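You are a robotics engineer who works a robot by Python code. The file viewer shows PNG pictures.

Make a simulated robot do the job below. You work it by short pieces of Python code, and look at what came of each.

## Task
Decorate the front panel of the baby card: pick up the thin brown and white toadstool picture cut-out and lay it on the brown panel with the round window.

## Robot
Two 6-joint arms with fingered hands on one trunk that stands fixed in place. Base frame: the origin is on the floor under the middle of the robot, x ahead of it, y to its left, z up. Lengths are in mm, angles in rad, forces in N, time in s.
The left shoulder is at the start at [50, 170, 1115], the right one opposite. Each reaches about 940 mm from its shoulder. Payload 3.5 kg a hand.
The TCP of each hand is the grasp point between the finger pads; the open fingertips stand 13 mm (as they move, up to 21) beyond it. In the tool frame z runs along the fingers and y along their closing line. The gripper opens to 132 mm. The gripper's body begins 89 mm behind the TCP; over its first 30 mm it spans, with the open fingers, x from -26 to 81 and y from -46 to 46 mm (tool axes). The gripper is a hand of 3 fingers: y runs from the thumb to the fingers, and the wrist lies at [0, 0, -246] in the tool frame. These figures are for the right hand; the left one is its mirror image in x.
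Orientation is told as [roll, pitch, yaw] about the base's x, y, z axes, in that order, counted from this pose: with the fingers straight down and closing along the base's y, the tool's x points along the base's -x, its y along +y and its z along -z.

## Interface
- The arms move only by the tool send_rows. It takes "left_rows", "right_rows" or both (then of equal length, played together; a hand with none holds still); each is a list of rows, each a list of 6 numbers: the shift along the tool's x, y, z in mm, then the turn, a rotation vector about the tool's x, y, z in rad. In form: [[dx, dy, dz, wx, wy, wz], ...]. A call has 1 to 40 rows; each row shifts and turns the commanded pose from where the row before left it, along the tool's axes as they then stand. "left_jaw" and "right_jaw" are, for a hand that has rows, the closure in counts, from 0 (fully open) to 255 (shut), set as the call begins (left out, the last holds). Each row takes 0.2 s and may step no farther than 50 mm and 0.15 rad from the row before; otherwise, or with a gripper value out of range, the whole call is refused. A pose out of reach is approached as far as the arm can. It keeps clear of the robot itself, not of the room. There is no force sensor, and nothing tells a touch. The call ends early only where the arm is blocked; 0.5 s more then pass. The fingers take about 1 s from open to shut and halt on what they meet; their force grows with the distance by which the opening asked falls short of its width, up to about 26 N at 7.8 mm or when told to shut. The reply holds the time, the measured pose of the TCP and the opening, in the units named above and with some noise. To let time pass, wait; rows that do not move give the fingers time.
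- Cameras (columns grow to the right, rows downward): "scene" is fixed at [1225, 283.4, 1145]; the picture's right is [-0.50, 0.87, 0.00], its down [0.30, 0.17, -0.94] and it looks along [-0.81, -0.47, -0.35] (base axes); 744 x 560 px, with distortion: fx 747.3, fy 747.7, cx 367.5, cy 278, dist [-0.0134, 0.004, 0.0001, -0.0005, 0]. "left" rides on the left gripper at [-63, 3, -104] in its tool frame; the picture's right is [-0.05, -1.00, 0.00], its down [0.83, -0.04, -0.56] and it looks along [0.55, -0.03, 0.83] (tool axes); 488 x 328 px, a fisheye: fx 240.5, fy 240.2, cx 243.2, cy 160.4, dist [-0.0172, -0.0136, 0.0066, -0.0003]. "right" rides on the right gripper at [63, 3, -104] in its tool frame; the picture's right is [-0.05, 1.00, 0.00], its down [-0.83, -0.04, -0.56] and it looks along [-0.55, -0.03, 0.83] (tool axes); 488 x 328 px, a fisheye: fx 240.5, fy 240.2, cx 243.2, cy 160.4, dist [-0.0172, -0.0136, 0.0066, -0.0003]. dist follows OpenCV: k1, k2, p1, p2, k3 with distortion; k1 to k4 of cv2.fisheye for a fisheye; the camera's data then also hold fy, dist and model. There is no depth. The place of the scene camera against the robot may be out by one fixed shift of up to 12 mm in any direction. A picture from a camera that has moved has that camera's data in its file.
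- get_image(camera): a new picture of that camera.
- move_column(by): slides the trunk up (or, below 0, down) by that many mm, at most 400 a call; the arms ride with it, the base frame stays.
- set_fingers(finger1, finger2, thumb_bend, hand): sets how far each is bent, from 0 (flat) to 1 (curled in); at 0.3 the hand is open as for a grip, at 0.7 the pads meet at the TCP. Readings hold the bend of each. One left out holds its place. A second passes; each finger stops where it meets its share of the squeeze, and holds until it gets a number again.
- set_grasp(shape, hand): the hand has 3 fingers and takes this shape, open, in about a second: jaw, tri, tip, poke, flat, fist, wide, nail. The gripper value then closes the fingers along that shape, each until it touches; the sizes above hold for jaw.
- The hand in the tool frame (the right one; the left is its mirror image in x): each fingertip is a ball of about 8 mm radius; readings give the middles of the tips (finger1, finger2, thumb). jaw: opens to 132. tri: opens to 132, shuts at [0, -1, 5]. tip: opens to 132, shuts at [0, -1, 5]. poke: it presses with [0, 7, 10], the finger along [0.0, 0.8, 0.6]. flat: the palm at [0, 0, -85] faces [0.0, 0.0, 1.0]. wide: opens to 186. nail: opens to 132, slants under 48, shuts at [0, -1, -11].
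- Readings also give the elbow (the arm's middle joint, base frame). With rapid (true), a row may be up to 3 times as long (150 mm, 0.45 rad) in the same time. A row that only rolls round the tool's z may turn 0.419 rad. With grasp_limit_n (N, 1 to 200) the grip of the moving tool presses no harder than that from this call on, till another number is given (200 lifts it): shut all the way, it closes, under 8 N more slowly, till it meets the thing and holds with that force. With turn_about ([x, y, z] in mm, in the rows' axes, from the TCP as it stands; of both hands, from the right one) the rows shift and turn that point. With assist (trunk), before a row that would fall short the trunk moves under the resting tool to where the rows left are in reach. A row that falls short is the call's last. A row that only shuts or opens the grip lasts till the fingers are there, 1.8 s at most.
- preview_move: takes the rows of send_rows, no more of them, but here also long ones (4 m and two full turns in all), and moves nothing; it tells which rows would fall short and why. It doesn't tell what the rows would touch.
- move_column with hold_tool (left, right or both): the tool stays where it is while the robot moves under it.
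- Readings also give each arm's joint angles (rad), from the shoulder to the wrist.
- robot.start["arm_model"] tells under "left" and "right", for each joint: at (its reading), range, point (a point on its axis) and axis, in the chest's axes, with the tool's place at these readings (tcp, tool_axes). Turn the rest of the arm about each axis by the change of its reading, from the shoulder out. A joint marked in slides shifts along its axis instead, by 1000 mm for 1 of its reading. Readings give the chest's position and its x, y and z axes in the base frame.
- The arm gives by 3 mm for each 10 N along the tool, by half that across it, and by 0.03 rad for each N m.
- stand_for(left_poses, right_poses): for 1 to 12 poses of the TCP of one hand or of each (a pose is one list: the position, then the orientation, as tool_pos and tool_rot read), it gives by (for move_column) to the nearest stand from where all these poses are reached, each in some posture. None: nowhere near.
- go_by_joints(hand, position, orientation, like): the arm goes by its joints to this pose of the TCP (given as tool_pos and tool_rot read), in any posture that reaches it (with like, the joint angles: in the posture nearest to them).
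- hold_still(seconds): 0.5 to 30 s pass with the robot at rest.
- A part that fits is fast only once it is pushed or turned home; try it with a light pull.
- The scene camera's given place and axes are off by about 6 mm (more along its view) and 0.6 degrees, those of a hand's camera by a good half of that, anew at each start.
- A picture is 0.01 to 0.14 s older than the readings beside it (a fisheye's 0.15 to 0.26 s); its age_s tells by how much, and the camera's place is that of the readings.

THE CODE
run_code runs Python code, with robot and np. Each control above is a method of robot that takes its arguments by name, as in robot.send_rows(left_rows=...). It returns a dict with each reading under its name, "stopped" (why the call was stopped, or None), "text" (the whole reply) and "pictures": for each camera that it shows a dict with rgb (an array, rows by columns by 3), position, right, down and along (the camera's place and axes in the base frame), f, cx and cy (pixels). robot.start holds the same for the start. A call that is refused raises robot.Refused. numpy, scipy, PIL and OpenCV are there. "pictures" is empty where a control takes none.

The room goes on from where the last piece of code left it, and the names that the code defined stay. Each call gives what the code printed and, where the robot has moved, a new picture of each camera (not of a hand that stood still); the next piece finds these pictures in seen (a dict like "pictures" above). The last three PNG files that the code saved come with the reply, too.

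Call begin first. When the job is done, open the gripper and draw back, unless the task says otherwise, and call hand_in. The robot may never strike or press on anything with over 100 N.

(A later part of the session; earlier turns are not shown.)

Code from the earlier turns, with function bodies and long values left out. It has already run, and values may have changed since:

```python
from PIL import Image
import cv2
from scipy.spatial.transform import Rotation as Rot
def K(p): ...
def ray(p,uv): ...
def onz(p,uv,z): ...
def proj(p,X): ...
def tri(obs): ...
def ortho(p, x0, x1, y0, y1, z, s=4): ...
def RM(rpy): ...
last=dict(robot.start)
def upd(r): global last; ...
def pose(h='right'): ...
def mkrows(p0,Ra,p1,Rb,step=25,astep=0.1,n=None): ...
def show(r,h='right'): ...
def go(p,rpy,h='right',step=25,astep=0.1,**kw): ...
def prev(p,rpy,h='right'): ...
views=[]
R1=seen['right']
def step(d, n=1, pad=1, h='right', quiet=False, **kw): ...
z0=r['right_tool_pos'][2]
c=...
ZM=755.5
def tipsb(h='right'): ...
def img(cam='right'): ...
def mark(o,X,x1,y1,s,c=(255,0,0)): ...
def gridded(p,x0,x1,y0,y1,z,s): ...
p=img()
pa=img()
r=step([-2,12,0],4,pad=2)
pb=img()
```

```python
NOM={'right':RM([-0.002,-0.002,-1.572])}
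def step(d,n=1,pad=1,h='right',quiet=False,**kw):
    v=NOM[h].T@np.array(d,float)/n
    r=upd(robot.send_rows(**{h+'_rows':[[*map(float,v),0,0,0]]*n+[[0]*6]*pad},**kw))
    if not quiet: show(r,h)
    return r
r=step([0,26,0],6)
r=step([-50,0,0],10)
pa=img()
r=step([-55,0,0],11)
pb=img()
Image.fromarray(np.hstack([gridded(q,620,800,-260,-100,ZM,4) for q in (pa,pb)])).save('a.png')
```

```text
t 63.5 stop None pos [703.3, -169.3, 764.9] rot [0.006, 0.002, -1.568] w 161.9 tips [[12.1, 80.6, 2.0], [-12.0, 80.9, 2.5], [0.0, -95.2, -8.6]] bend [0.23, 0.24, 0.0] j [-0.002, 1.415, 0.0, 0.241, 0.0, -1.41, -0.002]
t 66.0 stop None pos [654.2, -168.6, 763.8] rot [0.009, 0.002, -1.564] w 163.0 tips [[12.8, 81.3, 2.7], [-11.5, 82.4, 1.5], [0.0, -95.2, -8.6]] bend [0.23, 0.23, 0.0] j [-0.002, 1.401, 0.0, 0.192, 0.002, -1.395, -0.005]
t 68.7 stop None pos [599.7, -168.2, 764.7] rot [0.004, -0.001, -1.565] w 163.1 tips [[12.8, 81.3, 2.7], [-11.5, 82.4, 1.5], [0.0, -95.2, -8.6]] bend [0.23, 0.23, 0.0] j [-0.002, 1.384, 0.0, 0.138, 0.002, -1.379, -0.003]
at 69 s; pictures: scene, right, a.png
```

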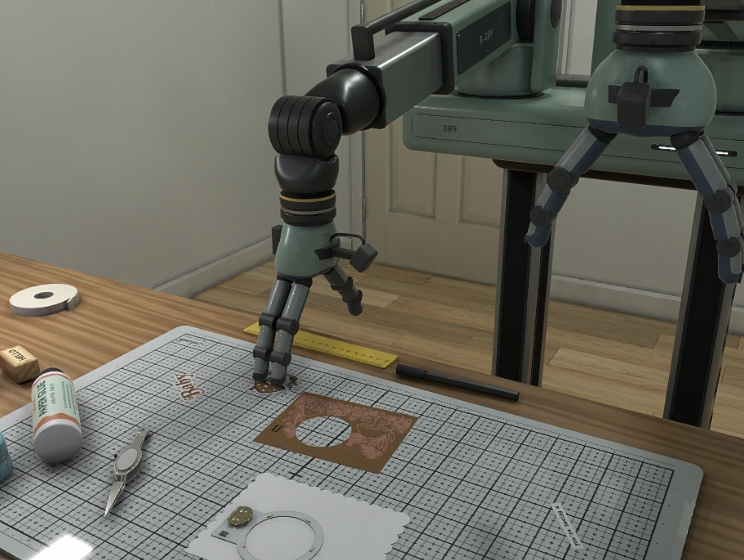

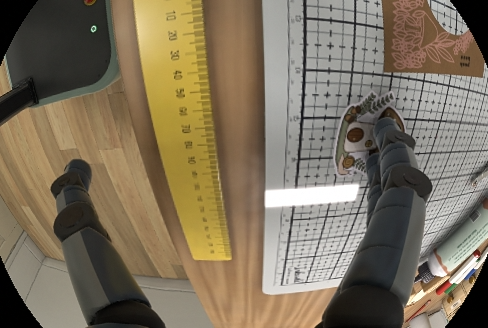

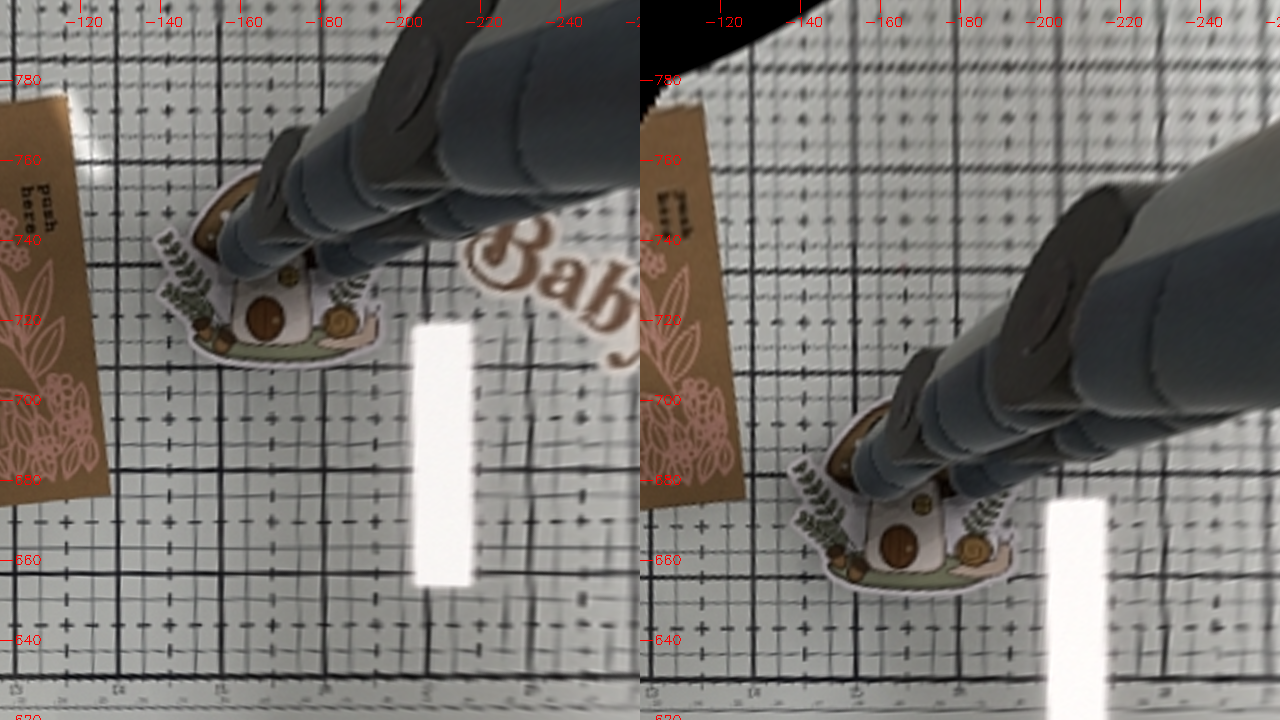

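```python
r=step([-5,-30,0],6)
r=step([0,0,12],3)
r=step([0,0,30],2)
r=upd(robot.set_grasp(shape='nail',hand='right'))
r=go([660,-196,810],[0,0,0],astep=0.14)
r=upd(robot.hold_still(seconds=0.5)); show(r)
p=img(); views.append((p,dict(last)))
Image.fromarray(gridded(p,620,730,-260,-130,ZM,9)).save('a.png')
```

```text
t 70.2 stop None pos [594.6, -197.1, 764.1] rot [0.007, 0.003, -1.561] w 162.6 tips [[12.3, 81.4, 2.4], [-11.8, 81.0, 2.3], [0.0, -95.2, -8.6]] bend [0.23, 0.23, 0.0] j [0.051, 1.382, 0.0, 0.133, 0.002, -1.377, -0.061]
t 71.2 stop None pos [594.4, -198.5, 775.5] rot [-0.002, 0.0, -1.566] w 161.0 tips [[11.6, 80.3, 3.1], [-11.6, 80.7, 2.8], [0.0, -95.2, -8.6]] bend [0.24, 0.25, 0.0] j [0.052, 1.401, 0.0, 0.133, 0.0, -1.403, -0.058]
t 72.1 stop None pos [594.2, -198.1, 805.9] rot [-0.002, 0.001, -1.566] w 161.0 tips [[11.6, 80.3, 3.1], [-11.6, 80.7, 2.8], [0.0, -95.2, -8.6]] bend [0.24, 0.25, 0.0] j [0.054, 1.456, 0.0, 0.129, 0.0, -1.457, -0.059]
t 76.2 stop None pos [659.0, -196.6, 808.8] rot [0.003, -0.002, 0.001] w 131.0 tips [[11.8, 74.1, 4.8], [-11.7, 74.1, 4.6], [-0.2, -75.5, 3.3]] bend [0.3, 0.3, 0.3] j [0.045, 1.475, 0.0, 0.192, 0.003, -1.473, -1.616]
t 76.7 stop None pos [658.9, -196.7, 808.6] rot [0.003, -0.002, -0.001] w 131.0 tips [[11.8, 74.1, 4.8], [-11.7, 74.1, 4.6], [-0.2, -75.5, 3.3]] bend [0.3, 0.3, 0.3] j [0.045, 1.475, 0.0, 0.192, 0.003, -1.473, -1.616]
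at 77 s; pictures: scene, right, a.png
```

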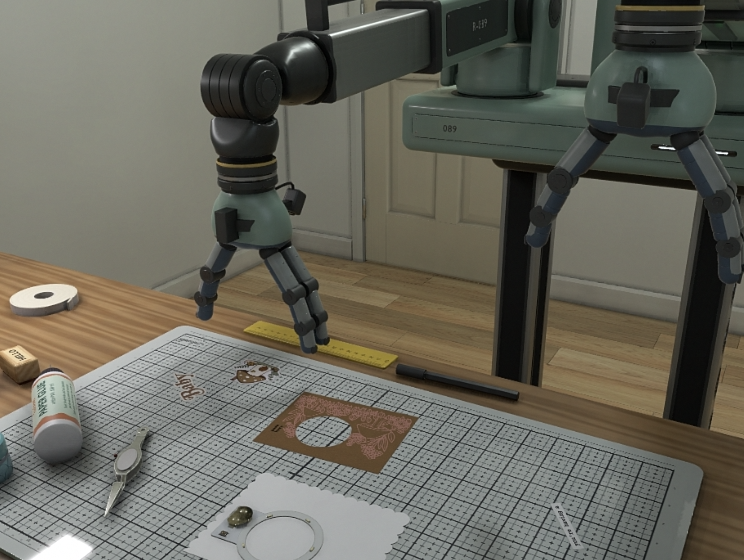

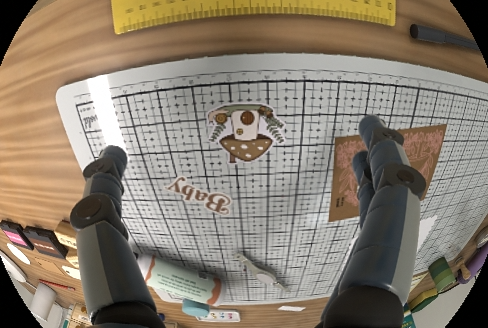

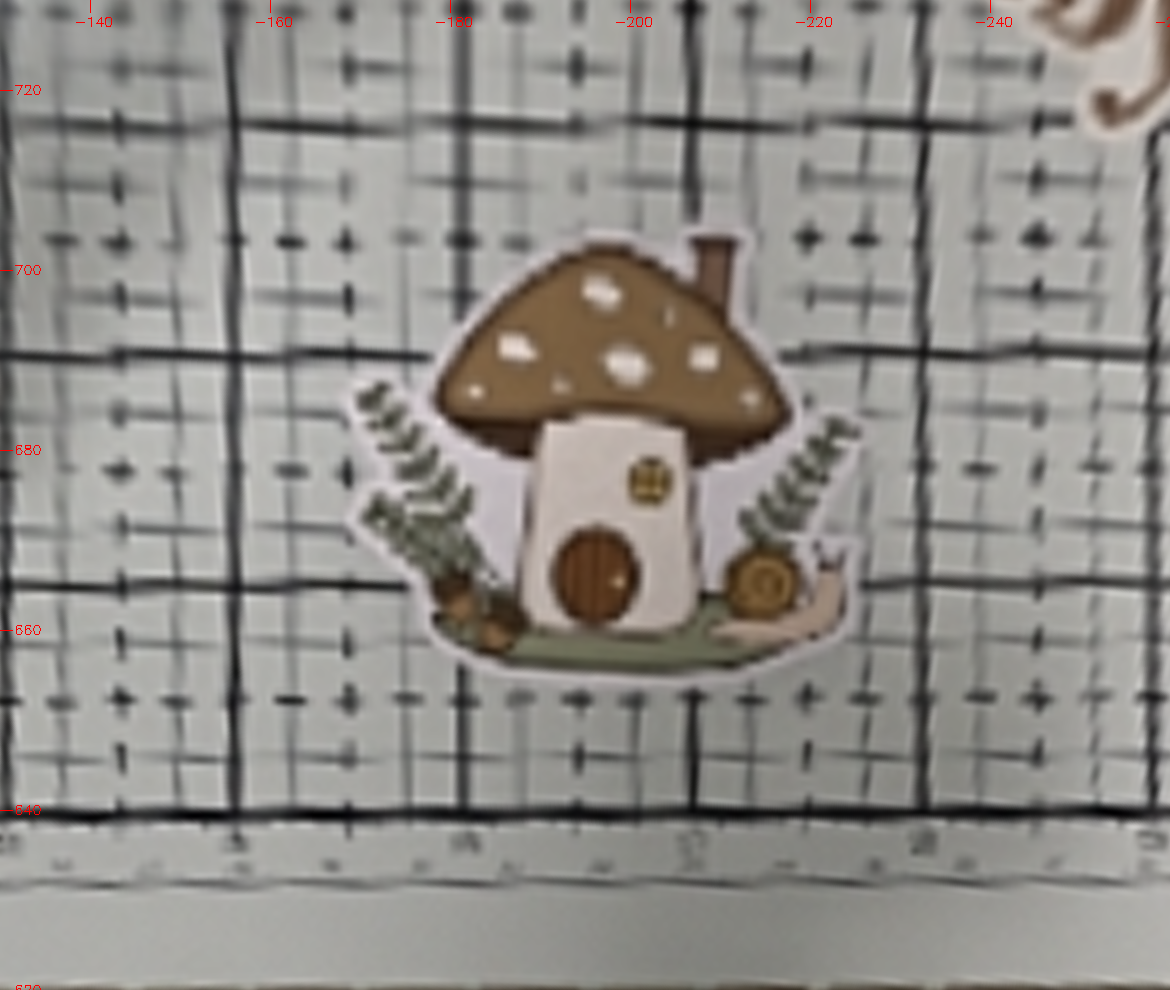

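```python
r=upd(robot.set_grasp(shape='jaw',hand='right'))
r=upd(robot.set_fingers(finger1=0.25,finger2=0.25,thumb_bend=0.0,hand='right'))
yaw=np.radians(-50); C=np.array([674.,-194,0])
t=C-RM([0,0,yaw])@np.array([0,80,0]); 
r=go([t[0],t[1],800],[0,0,yaw],astep=0.14)
r=go([t[0],t[1],774],[0,0,yaw],step=10)
NOM['right']=RM([0,0,yaw]); print(tipsb())
r=step([0,0,768.5-r['right_tool_pos'][2]],2,pad=2)
r0=r['right_tool_rot'][0]
for i in range(6):
    r=step([0,0,-1.3],pad=2)
    if r['right_tool_rot'][0]>r0+0.0055: break
print(tipsb())
```

```text
t 80.4 stop None pos [613.5, -246.2, 800.3] rot [-0.001, 0.0, -0.874] w 161.0 tips [[11.8, 78.7, 3.4], [-12.2, 79.1, 3.1], [-0.3, -95.8, -9.0]] bend [0.25, 0.25, 0.0] j [0.134, 1.454, 0.0, 0.152, 0.0, -1.454, -0.831]
t 81.6 stop None pos [611.7, -245.0, 774.0] rot [-0.001, 0.0, -0.873] w 161.0 tips [[11.8, 78.7, 3.4], [-12.2, 79.1, 3.1], [-0.3, -95.8, -9.0]] bend [0.25, 0.25, 0.0] j [0.133, 1.407, 0.0, 0.155, 0.0, -1.407, -0.831]
[[ 664.4 -185.4  770.5]
 [ 680.1 -203.5  770.8]
 [ 538.5 -306.8  783.1]]
t 82.6 stop None pos [612.4, -245.3, 768.8] rot [-0.001, 0.002, -0.873] w 161.0 tips [[11.8, 78.7, 3.4], [-12.2, 79.1, 3.1], [-0.3, -95.8, -9.0]] bend [0.25, 0.25, 0.0] j [0.133, 1.398, 0.0, 0.155, 0.0, -1.398, -0.831]
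t 83.3 stop None pos [611.8, -245.6, 768.1] rot [-0.001, 0.002, -0.873] w 161.0 tips [[11.8, 78.7, 3.4], [-12.2, 79.1, 3.1], [-0.3, -95.8, -9.0]] bend [0.25, 0.25, 0.0] j [0.133, 1.396, 0.0, 0.157, 0.0, -1.398, -0.831]
t 84.3 stop None pos [612.9, -245.3, 766.6] rot [0.001, 0.002, -0.873] w 161.2 tips [[11.1, 80.1, 1.4], [-12.2, 79.1, 3.1], [-0.3, -95.8, -9.0]] bend [0.25, 0.25, 0.0] j [0.134, 1.395, 0.0, 0.157, 0.002, -1.393, -0.833]
t 85.1 stop None pos [612.6, -244.8, 766.9] rot [0.007, 0.003, -0.871] w 161.9 tips [[11.1, 80.1, 1.4], [-11.9, 79.8, 2.9], [-0.3, -95.8, -9.0]] bend [0.24, 0.25, 0.0] j [0.134, 1.393, 0.0, 0.155, 0.005, -1.389, -0.834]
[[ 666.7 -184.7  766.1]
 [ 681.3 -202.5  764.5]
 [ 539.5 -306.8  775.2]]
at 85 s; pictures: scene, right
```

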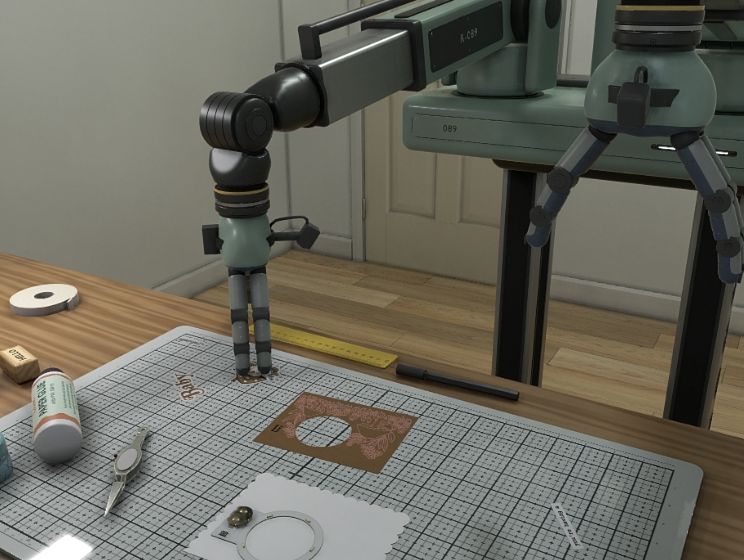

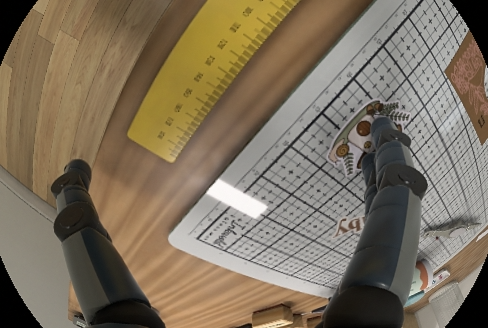

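```python
a=np.radians(56)
r=upd(robot.send_rows(right_rows=[[0,0,0,0,0,a/16]]*16+[[0]*6],turn_about=[0,80,0])); show(r)
NOM['right']=RM([0,0,np.radians(-106)])
r=step([-5,3,0],2)
r=step([0,0,12],3)
r=step([0,0,30],2)
r=upd(robot.set_grasp(shape='nail',hand='right'))
r=go([670,-191,800],[0,0,0.6],astep=0.14)
r=upd(robot.send_rows(right_rows=[[0]*6]*6,right_jaw=150)); show(r)
p=img(); views.append((p,dict(last)))
Image.fromarray(mark(gridded(p,620,730,-260,-130,ZM,9),tipsb(),730,-130,9)).save('a.png')
```

```text
t 88.9 stop None pos [597.0, -170.8, 765.2] rot [0.008, 0.0, -1.843] w 162.0 tips [[11.1, 80.1, 1.4], [-11.5, 80.4, 2.4], [-0.3, -95.8, -9.0]] bend [0.24, 0.24, 0.0] j [0.003, 1.384, 0.0, 0.134, -0.002, -1.377, 0.271]
t 89.8 stop None pos [592.3, -168.8, 764.9] rot [0.01, -0.001, -1.845] w 162.7 tips [[12.3, 81.0, 2.5], [-11.0, 81.3, 1.7], [-0.3, -95.8, -9.0]] bend [0.23, 0.24, 0.0] j [-0.003, 1.382, 0.0, 0.131, -0.002, -1.374, 0.276]
t 90.9 stop None pos [592.2, -168.1, 776.0] rot [0.001, 0.001, -1.843] w 161.5 tips [[11.8, 79.7, 3.4], [-11.4, 80.2, 3.2], [-0.3, -95.8, -9.0]] bend [0.25, 0.25, 0.0] j [-0.003, 1.403, 0.0, 0.129, 0.0, -1.398, 0.276]
t 91.7 stop None pos [590.6, -169.2, 806.0] rot [0.001, 0.001, -1.843] w 161.5 tips [[11.8, 79.7, 3.4], [-11.4, 80.2, 3.2], [-0.3, -95.8, -9.0]] bend [0.25, 0.25, 0.0] j [-0.003, 1.459, 0.0, 0.124, 0.0, -1.456, 0.276]
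t 96.7 stop None pos [669.8, -190.9, 802.2] rot [-0.007, 0.005, 0.602] w 132.2 tips [[12.4, 74.5, 5.0], [-12.0, 73.9, 4.8], [0.0, -74.8, 4.9]] bend [0.3, 0.3, 0.27] j [0.03, 1.464, 0.0, 0.204, -0.007, -1.463, -2.199]
t 99.5 stop None pos [669.7, -190.9, 802.1] rot [-0.007, 0.004, 0.599] w 54.2 tips [[11.5, 34.7, -7.4], [-12.2, 35.3, -6.9], [0.0, -36.5, -7.1]] bend [0.56, 0.56, 0.42] j [0.03, 1.464, 0.0, 0.204, -0.009, -1.463, -2.197]
at 100 s; pictures: scene, right, a.png
```

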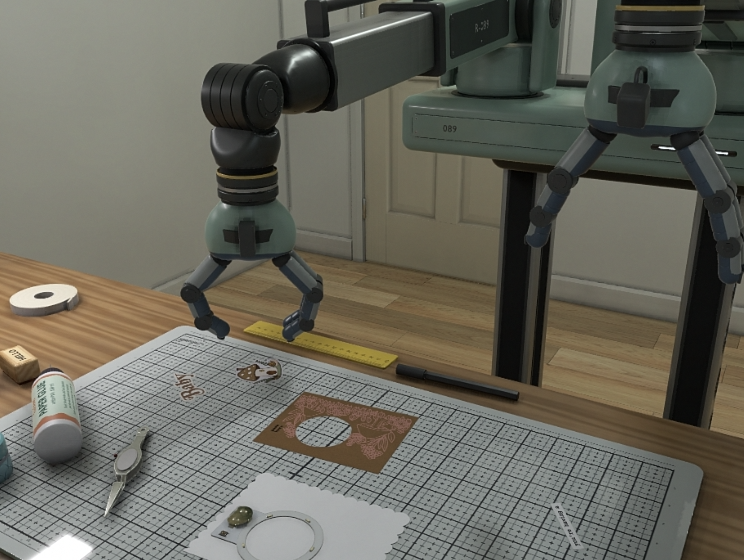

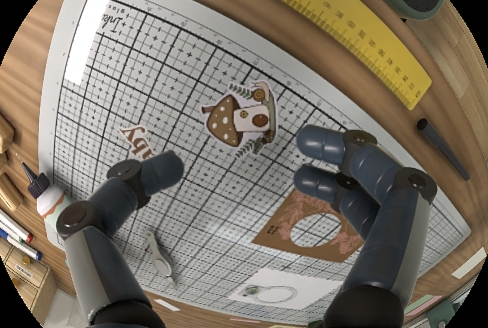

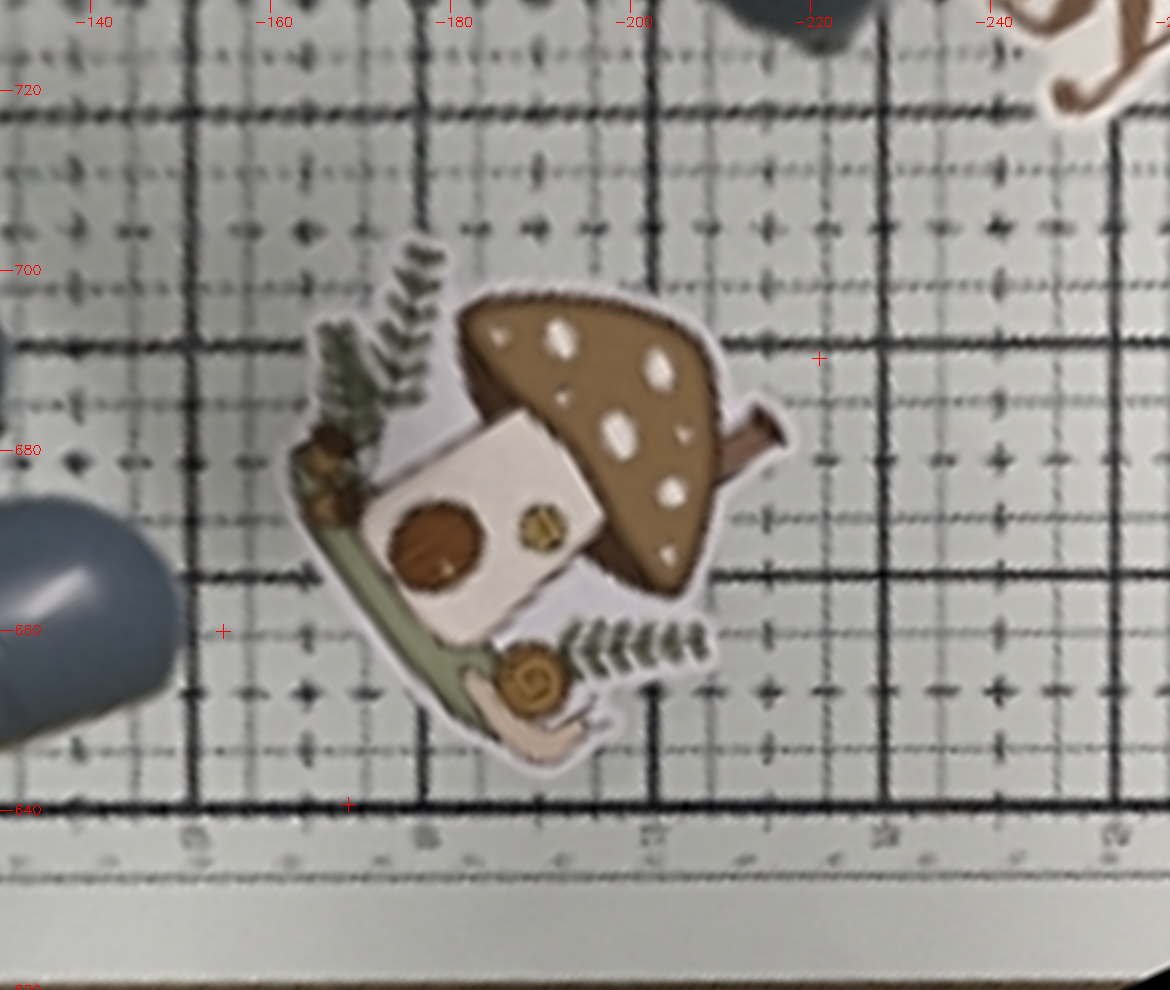

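```python
YAW=0.63
r=go([673,-190.5,775],[0,0,YAW],step=10,right_jaw=157)
NOM['right']=RM([0,0,YAW])
r=upd(robot.hold_still(seconds=0.5)); show(r)
r=step([0,0,762-r['right_tool_pos'][2]],3,pad=2)
def toolortho(p,z=ZM,s=9,half=(45,60),off=(3.6,-4.4)):
    # picture in the hand's axes: right=tool y, down=-tool x ; centre = TCP (corrected for the camera's offset)
    c,Ra=pose(); yaw=last['right_tool_rot'][2]
    ex=np.array([np.cos(yaw),np.sin(yaw),0]); ey=np.array([-np.sin(yaw),np.cos(yaw),0])
    a=np.arange(-half[0],half[0],1/s)+off[0]; b=np.arange(-half[1],half[1],1/s)+off[1]
    B,A=np.meshgrid(b,a)
    X=np.array([c[0],c[1],z])+A.reshape(-1,1)*ex+B.reshape(-1,1)*ey
    uv=proj(p,X).reshape(*A.shape,2).astype(np.float32)
    o=cv2.remap(p['rgb'],uv[...,0],uv[...,1],cv2.INTER_CUBIC)
    for t in last['right_fingertips']+[[0,0,0]]:
        cv2.drawMarker(o,(int((t[1]+half[1])*s),int((-t[0]+half[0])*s)),(255,0,0),cv2.MARKER_CROSS,14,1)
    return o
def scenecrop(X=None,w=70,h=40,k=9,n=2,dz=0):
    ps=[img('scene') for _ in range(n)]
    im=np.mean([q['rgb'] for q in ps],0)
    if X is None: X=pose()[0]+[0,0,dz]
    u,v=(proj(ps[0],X)+[17,-10]).astype(int)
    im=np.clip(255*(im[max(v-h,0):v+h,u-w:u+w]/255)**0.75,0,255).astype(np.uint8)
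    return cv2.resize(im,None,fx=k,fy=k,interpolation=cv2.INTER_CUBIC)
def look(z=ZM):
    p=img(); Image.fromarray(toolortho(p,z)).save('a.png'); Image.fromarray(scenecrop()).save('b.png')
look()
```

```text
t 100.7 stop None pos [675.7, -189.0, 775.0] rot [-0.002, -0.007, 0.624] w 50.4 tips [[12.1, 31.4, -8.7], [-11.8, 32.3, -8.7], [-0.2, -32.9, -10.3]] bend [0.58, 0.58, 0.42] j [0.031, 1.424, 0.0, 0.211, 0.002, -1.419, -2.227]
t 101.2 stop None pos [675.7, -188.8, 774.8] rot [-0.002, -0.007, 0.624] w 50.3 tips [[12.2, 34.4, -9.5], [-12.2, 33.5, -9.7], [-0.4, -33.7, -10.0]] bend [0.57, 0.58, 0.42] j [0.031, 1.422, 0.0, 0.211, 0.002, -1.419, -2.227]
t 102.3 stop None pos [674.7, -189.3, 761.0] rot [-0.002, -0.007, 0.624] w 50.3 tips [[12.2, 34.4, -9.5], [-12.2, 33.5, -9.7], [-0.4, -33.7, -10.0]] bend [0.57, 0.58, 0.42] j [0.031, 1.401, 0.0, 0.213, 0.002, -1.396, -2.229]
at 102 s; pictures: scene, right, a.png, b.png
```

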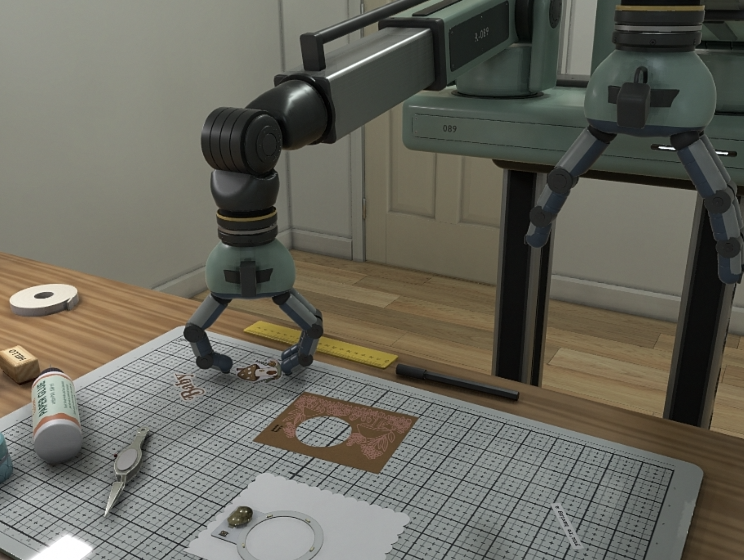

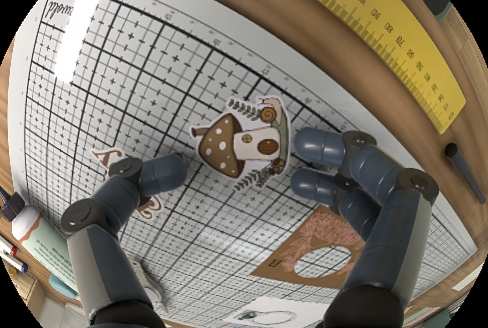

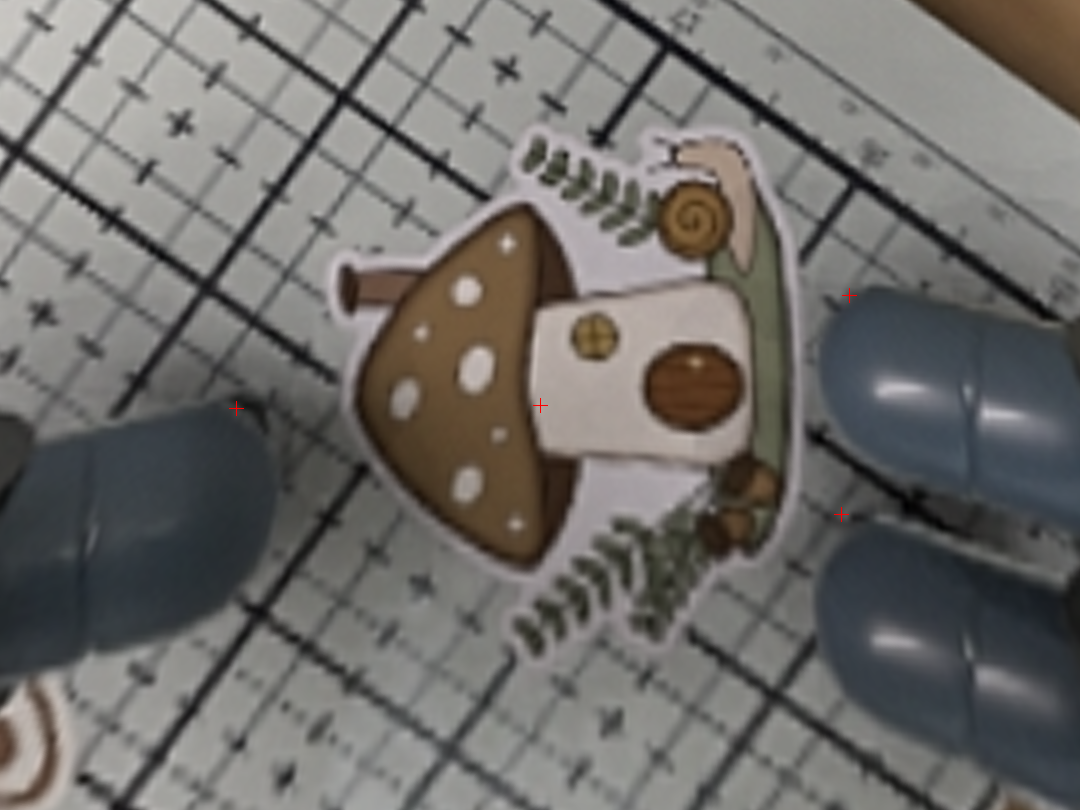

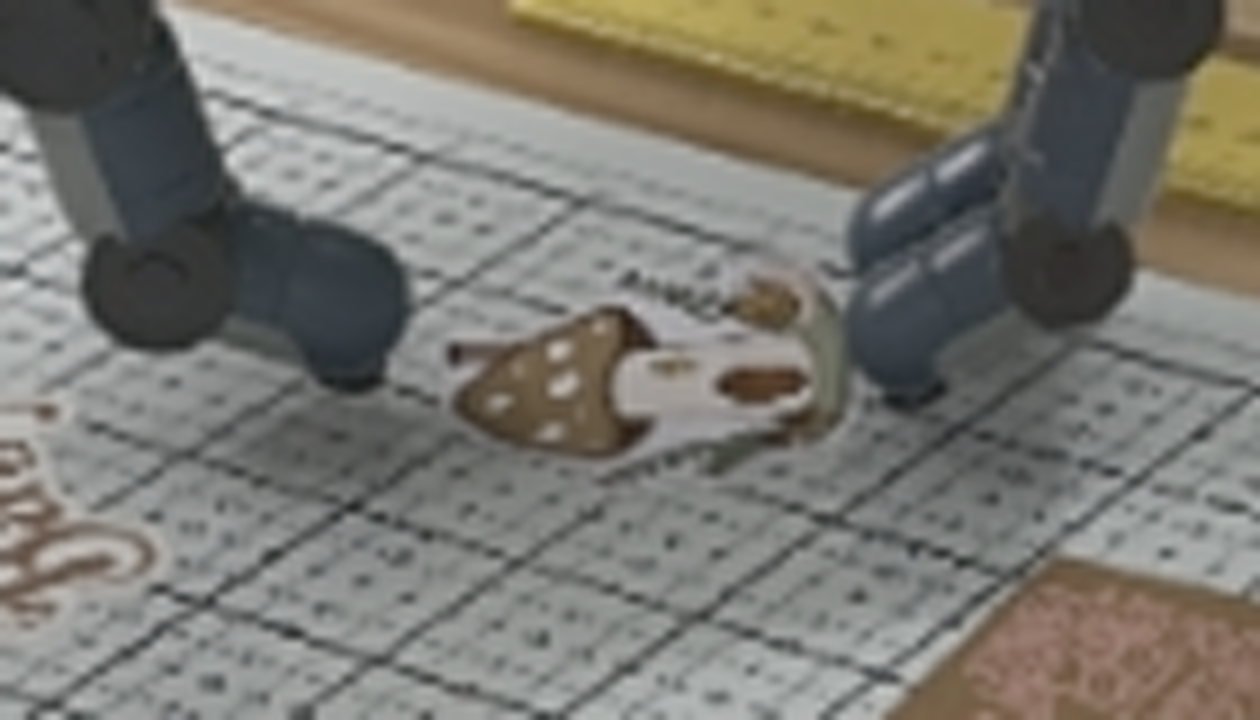

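```python
def tstep(v,w=(0,0,0),n=1,pad=1,quiet=False,**kw):
    r=upd(robot.send_rows(right_rows=[[*[float(a)/n for a in v],*[float(a)/n for a in w]]]*n+[[0]*6]*pad,**kw))
    if not quiet: show(r)
    return r
dR=Rot.from_matrix(pose()[1].T@RM([0,0,YAW])).as_rotvec(); print(dR*1000)
r=tstep([1.5,2.5,0],dR,pad=2)
for i in range(7):
    r=tstep([0,0,1.0],pad=2)
look()
```

```text
[-2.  7. -6.]
t 103.4 stop None pos [671.6, -187.4, 760.4] rot [0.008, 0.004, 0.633] w 50.3 tips [[12.2, 34.4, -9.5], [-12.2, 33.5, -9.7], [-0.4, -33.7, -10.0]] bend [0.57, 0.58, 0.42] j [0.031, 1.401, 0.0, 0.213, 0.005, -1.408, -2.238]
t 104.0 stop None pos [672.9, -189.2, 760.0] rot [0.008, 0.004, 0.633] w 50.3 tips [[12.2, 34.4, -9.5], [-12.2, 33.5, -9.7], [-0.4, -33.7, -10.0]] bend [0.57, 0.58, 0.42] j [0.031, 1.4, 0.0, 0.213, 0.005, -1.407, -2.238]
t 104.7 stop None pos [671.3, -188.8, 758.8] rot [0.008, 0.004, 0.633] w 50.3 tips [[12.2, 34.4, -9.5], [-12.2, 33.5, -9.7], [-0.4, -33.7, -10.0]] bend [0.57, 0.58, 0.42] j [0.033, 1.398, 0.0, 0.213, 0.005, -1.405, -2.238]
t 105.4 stop None pos [671.1, -189.7, 757.9] rot [0.008, 0.004, 0.633] w 50.3 tips [[12.2, 34.4, -9.5], [-12.2, 33.5, -9.7], [-0.4, -33.7, -10.0]] bend [0.57, 0.58, 0.42] j [0.033, 1.396, 0.0, 0.213, 0.005, -1.403, -2.238]
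t 106.1 stop None pos [672.4, -189.8, 756.7] rot [0.008, 0.004, 0.633] w 50.3 tips [[12.2, 34.4, -9.5], [-12.2, 33.5, -9.7], [-0.4, -33.7, -10.0]] bend [0.57, 0.58, 0.42] j [0.033, 1.395, 0.0, 0.215, 0.005, -1.403, -2.238]
t 106.8 stop None pos [672.0, -188.3, 755.9] rot [0.008, 0.004, 0.633] w 50.3 tips [[12.2, 34.4, -9.5], [-12.2, 33.5, -9.7], [-0.4, -33.7, -10.0]] bend [0.57, 0.58, 0.42] j [0.031, 1.393, 0.0, 0.215, 0.005, -1.401, -2.238]
t 107.5 stop None pos [672.3, -188.4, 755.6] rot [0.008, 0.004, 0.633] w 49.9 tips [[12.2, 34.4, -9.5], [-12.2, 33.5, -9.7], [-0.4, -33.7, -10.0]] bend [0.57, 0.58, 0.42] j [0.031, 1.393, 0.0, 0.215, 0.005, -1.4, -2.238]
t 108.4 stop None pos [671.8, -188.7, 755.3] rot [0.008, 0.004, 0.633] w 49.9 tips [[11.8, 34.0, -9.1], [-12.2, 33.5, -9.7], [-0.4, -33.7, -10.0]] bend [0.58, 0.58, 0.42] j [0.033, 1.391, 0.0, 0.215, 0.005, -1.4, -2.238]
at 108 s; pictures: scene, right, a.png, b.png
```

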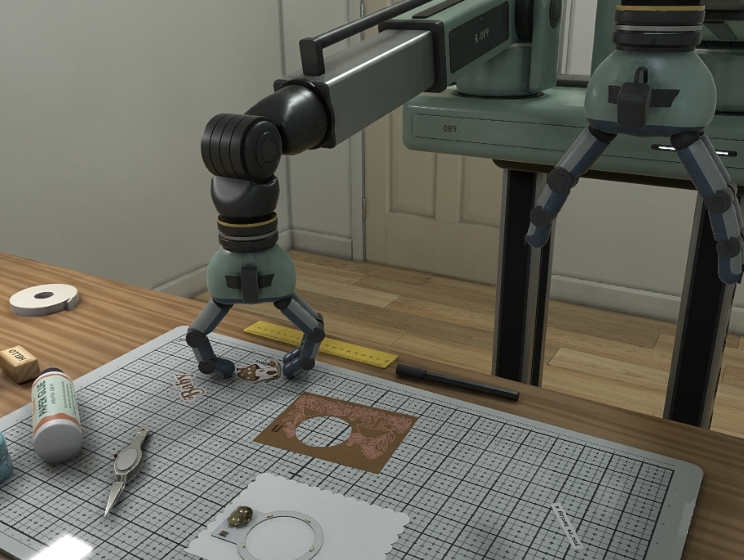

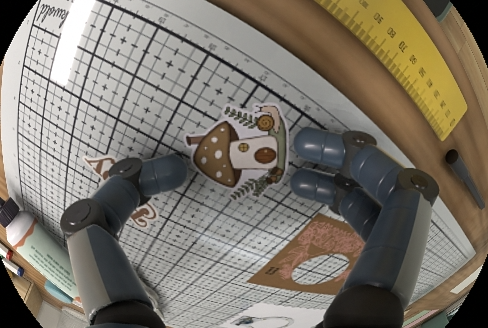

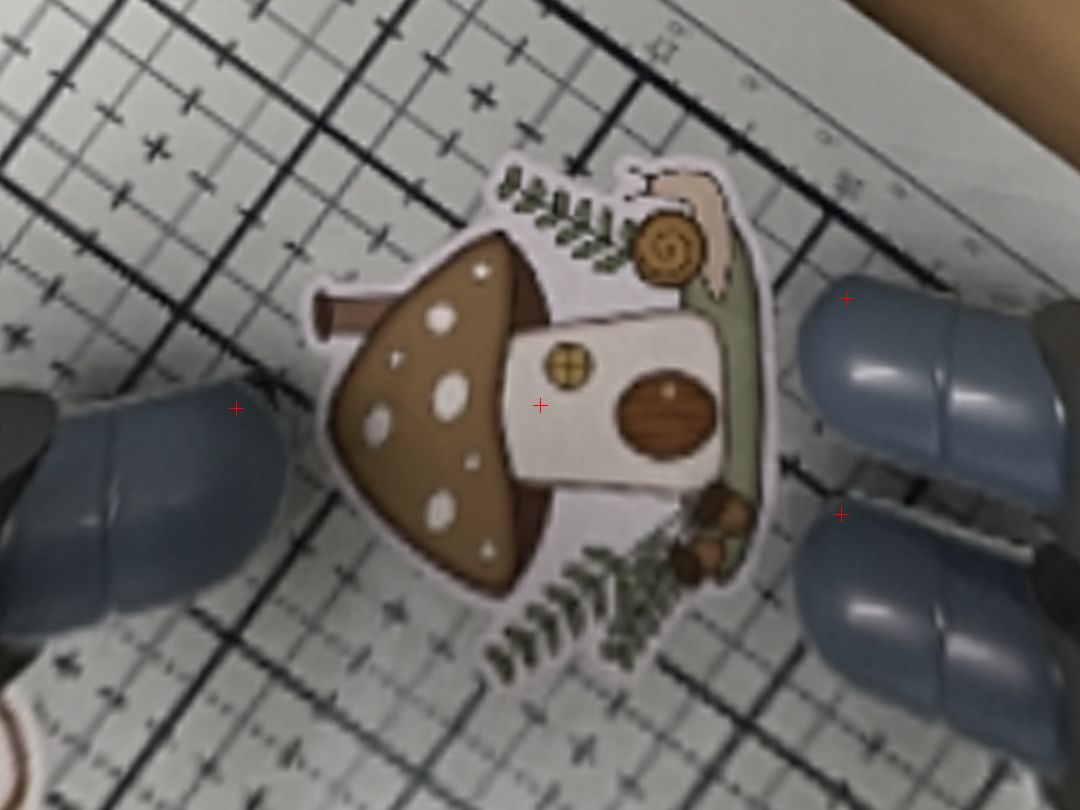

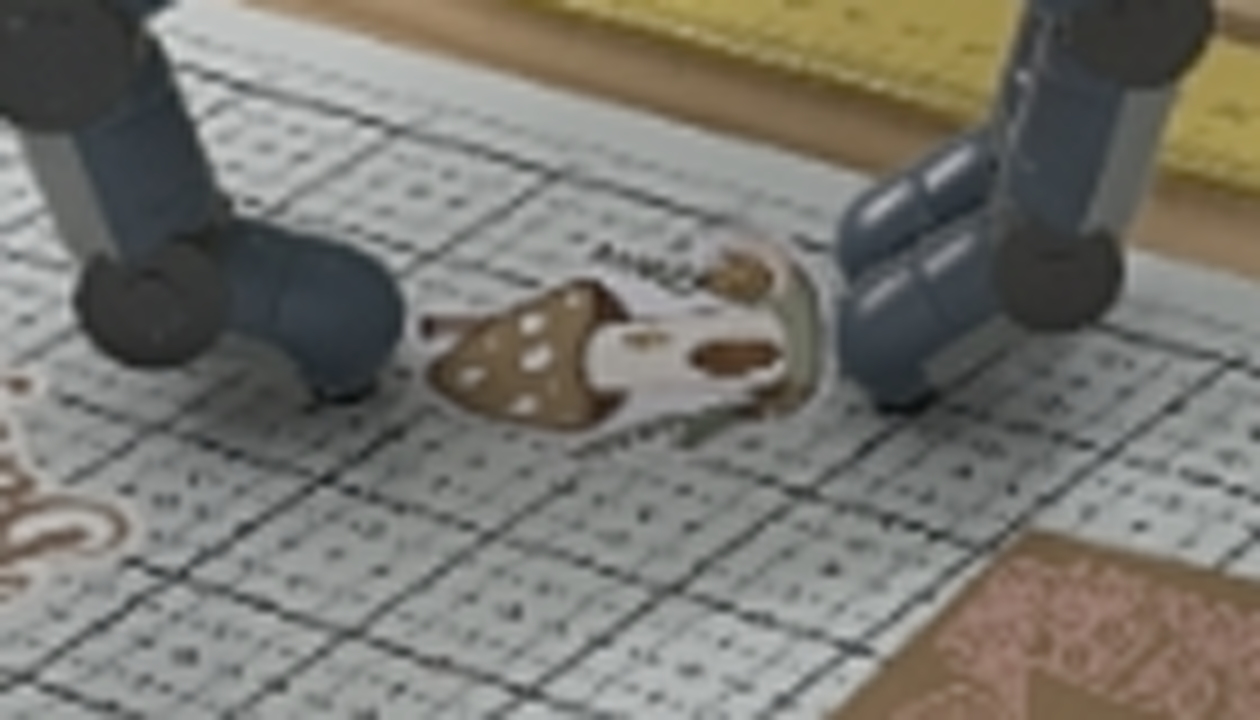

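```python
r=tstep([0,0,1.5],pad=2)
r=tstep([0,0,0.8],pad=4,right_jaw=166,grasp_limit_n=4)
a1=toolortho(img(),s=6); b1=scenecrop(k=6)
r=tstep([0,0,0.5],pad=5,right_jaw=178,grasp_limit_n=4)
a2=toolortho(img(),s=6); b2=scenecrop(k=6)
Image.fromarray(np.hstack([a1,a2])).save('a.png'); Image.fromarray(np.vstack([b1,b2])).save('b.png')
```

```text
t 109.1 stop None pos [671.7, -189.9, 755.1] rot [0.008, 0.004, 0.633] w 50.5 tips [[11.8, 34.0, -9.1], [-12.2, 33.5, -9.7], [-0.4, -33.7, -10.0]] bend [0.58, 0.58, 0.42] j [0.033, 1.391, 0.0, 0.215, 0.005, -1.398, -2.238]
t 110.3 stop None pos [672.2, -189.0, 755.2] rot [0.008, 0.004, 0.633] w 49.5 tips [[11.7, 32.0, -9.4], [-11.3, 31.6, -9.4], [-0.1, -31.9, -12.0]] bend [0.59, 0.59, 0.42] j [0.033, 1.389, 0.0, 0.215, 0.005, -1.398, -2.238]
t 111.7 stop None pos [672.2, -189.0, 755.0] rot [0.008, 0.004, 0.633] w 49.2 tips [[11.7, 32.0, -9.4], [-11.3, 31.6, -9.4], [-0.1, -31.9, -12.0]] bend [0.59, 0.59, 0.42] j [0.033, 1.389, 0.0, 0.215, 0.005, -1.398, -2.238]
at 112 s; pictures: scene, a.png, b.png
```

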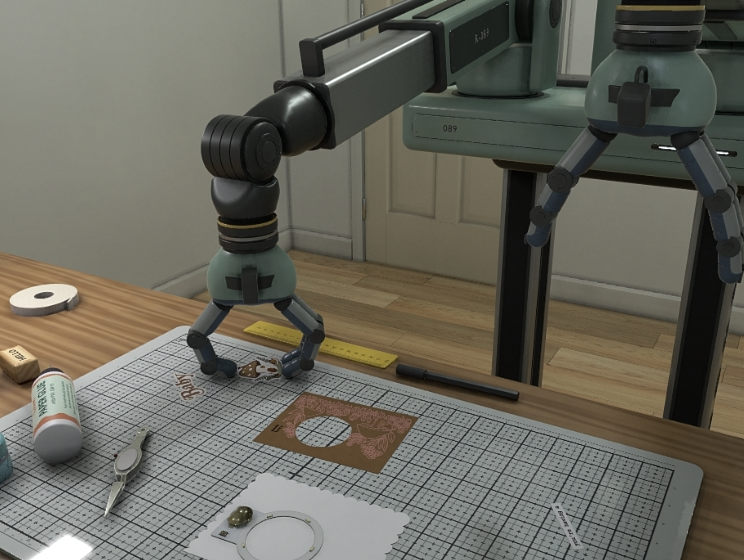

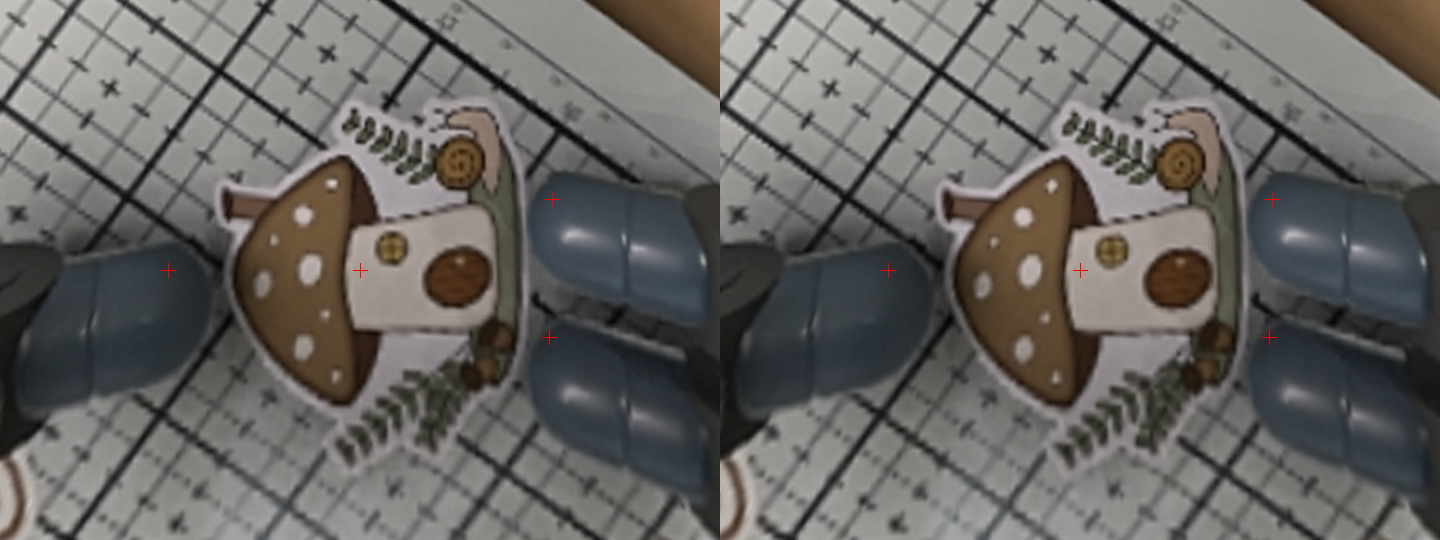

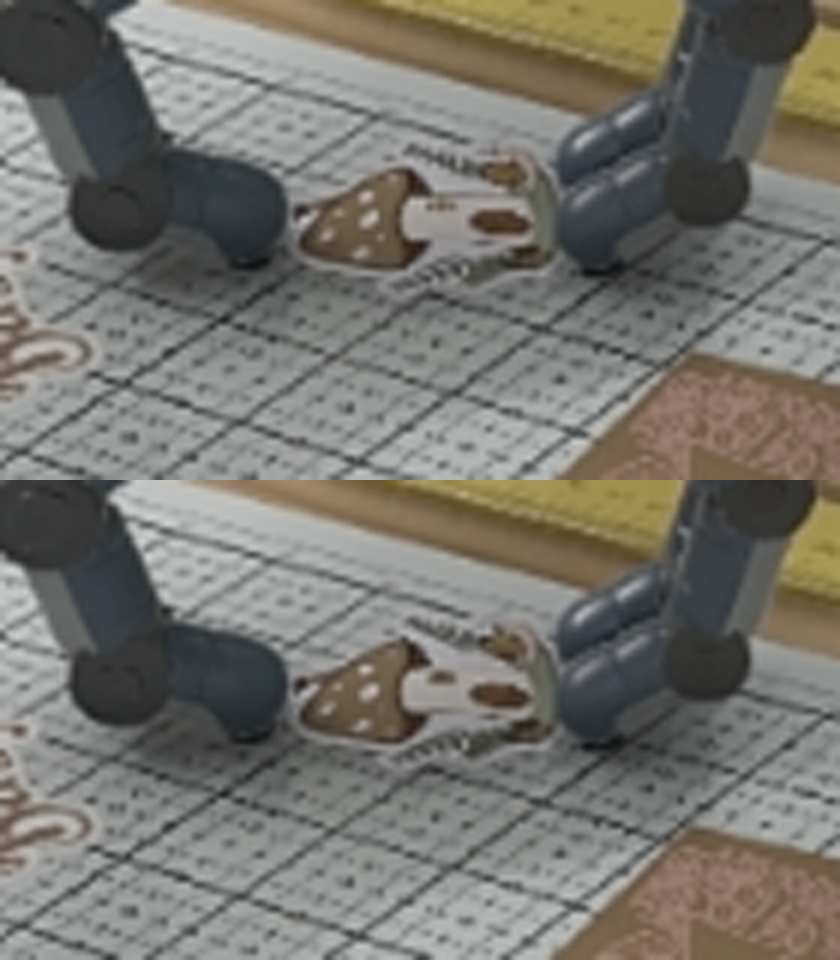

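```python
r=tstep([0,0,0],pad=2,right_jaw=167,grasp_limit_n=4)
r=tstep([0,0,-5],n=4,pad=2)
a1=toolortho(img(),z=r['right_tool_pos'][2],s=6); b1=scenecrop(k=6)
r=tstep([0,0,-6],n=3,pad=2)
a2=toolortho(img(),z=r['right_tool_pos'][2],s=6); b2=scenecrop(k=6)
Image.fromarray(np.hstack([a1,a2])).save('a.png'); Image.fromarray(np.vstack([b1,b2])).save('b.png')
```

```text
t 112.5 stop None pos [672.2, -189.0, 755.0] rot [0.008, 0.004, 0.633] w 49.2 tips [[11.7, 32.0, -9.4], [-11.3, 31.6, -9.4], [-0.1, -31.9, -12.0]] bend [0.59, 0.59, 0.42] j [0.033, 1.389, 0.0, 0.215, 0.005, -1.398, -2.238]
t 114.3 stop None pos [673.1, -189.5, 755.3] rot [0.008, 0.004, 0.633] w 42.3 tips [[11.8, 30.1, -10.8], [-12.0, 28.8, -10.7], [-0.1, -29.4, -12.3]] bend [0.61, 0.61, 0.44] j [0.031, 1.393, 0.0, 0.215, 0.005, -1.401, -2.238]
t 115.4 stop None pos [670.4, -189.7, 762.2] rot [0.008, 0.004, 0.633] w 42.2 tips [[11.5, 28.4, -11.4], [-12.0, 28.8, -10.7], [-0.1, -29.4, -12.3]] bend [0.61, 0.61, 0.44] j [0.031, 1.403, 0.0, 0.213, 0.005, -1.41, -2.238]
at 115 s; pictures: scene, right, a.png, b.png
```

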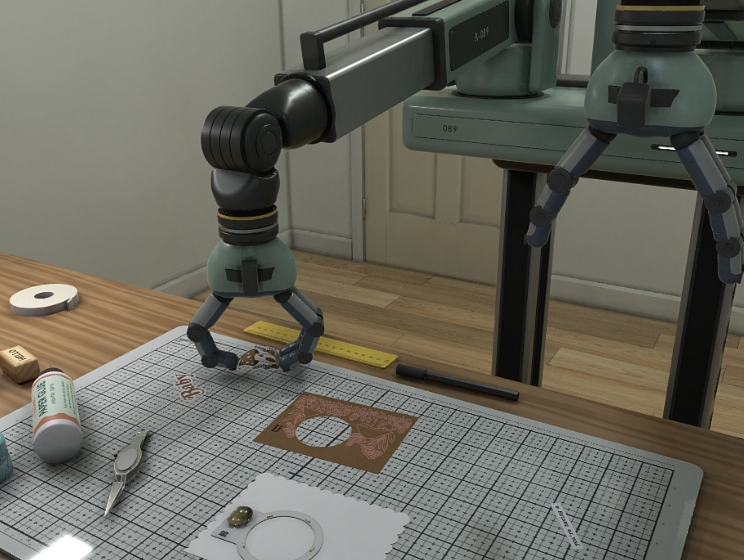

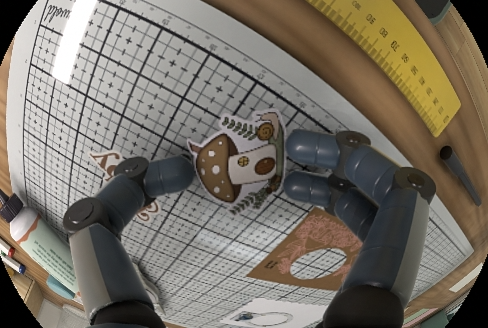

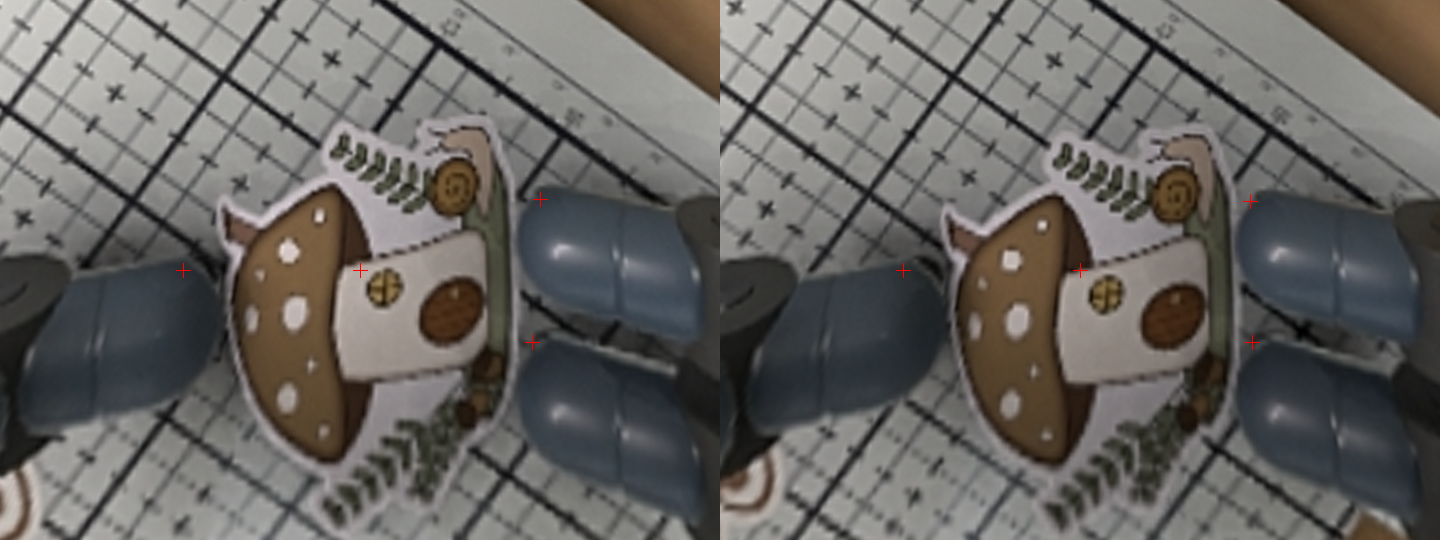

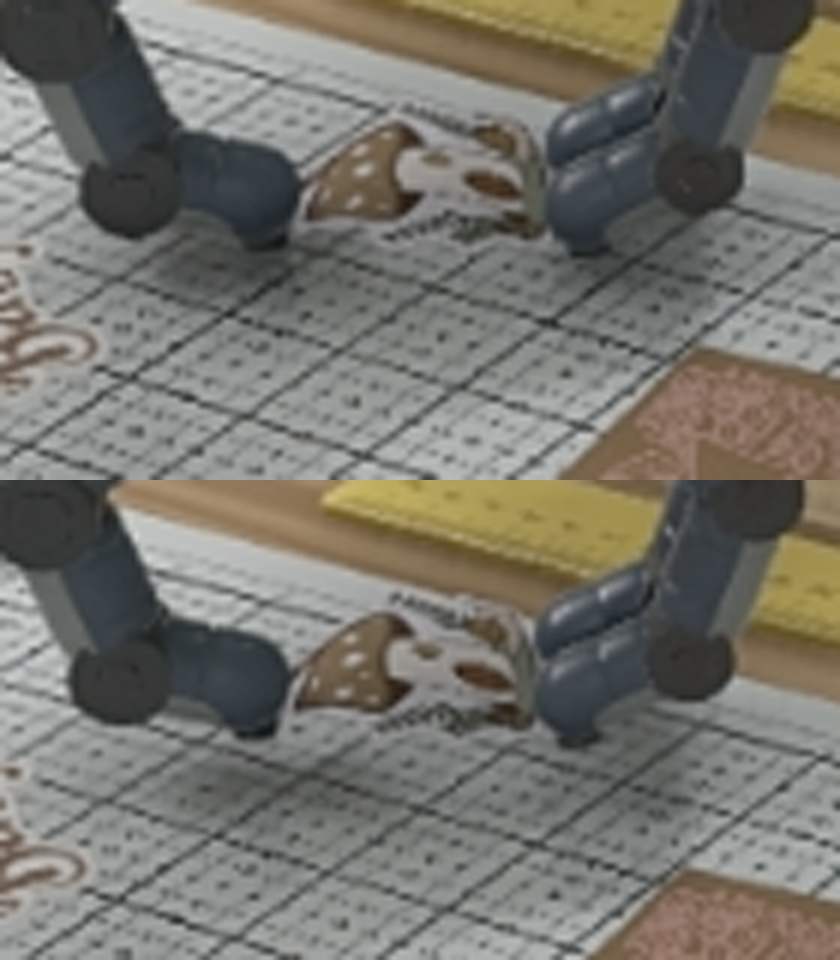

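```python
r=tstep([0,0,-28],n=4,pad=1)
prev([701,-29,790],[0,0,1.61])
r=go([701,-29,790],[0,0,1.61],step=10,astep=0.06)
r=upd(robot.hold_still(seconds=0.5)); show(r)
p=img(); views.append((p,dict(last)))
Image.fromarray(toolortho(p,ZM,s=6,half=(90,80))).save('a.png'); Image.fromarray(scenecrop(w=100,h=70,k=6,dz=-15)).save('b.png')
```

```text
t 116.6 stop None pos [670.5, -189.0, 790.1] rot [0.008, 0.004, 0.633] w 42.2 tips [[11.5, 28.4, -11.4], [-12.0, 28.8, -10.7], [-0.1, -29.4, -12.3]] bend [0.61, 0.61, 0.44] j [0.033, 1.447, 0.0, 0.208, 0.005, -1.454, -2.238]
every row is in reach
right fingertips at the last pose, as now bent (base frame): [[673.0, -42.0, 801.0], [672.0, -18.0, 801.0], [732.0, -27.0, 802.0]]
t 120.5 stop None pos [702.0, -29.7, 790.7] rot [0.001, 0.003, 1.608] w 44.1 tips [[12.0, 31.4, -11.1], [-11.0, 31.5, -10.9], [-0.4, -32.1, -12.1]] bend [0.6, 0.6, 0.42] j [-0.215, 1.456, 0.0, 0.251, -0.003, -1.456, -2.965]
t 121.0 stop None pos [702.3, -29.4, 790.8] rot [0.001, 0.003, 1.608] w 44.1 tips [[12.0, 31.4, -11.1], [-11.0, 31.5, -10.9], [-0.4, -32.1, -12.1]] bend [0.6, 0.6, 0.42] j [-0.215, 1.456, 0.0, 0.251, -0.003, -1.456, -2.964]
at 121 s; pictures: scene, right, a.png, b.png
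```

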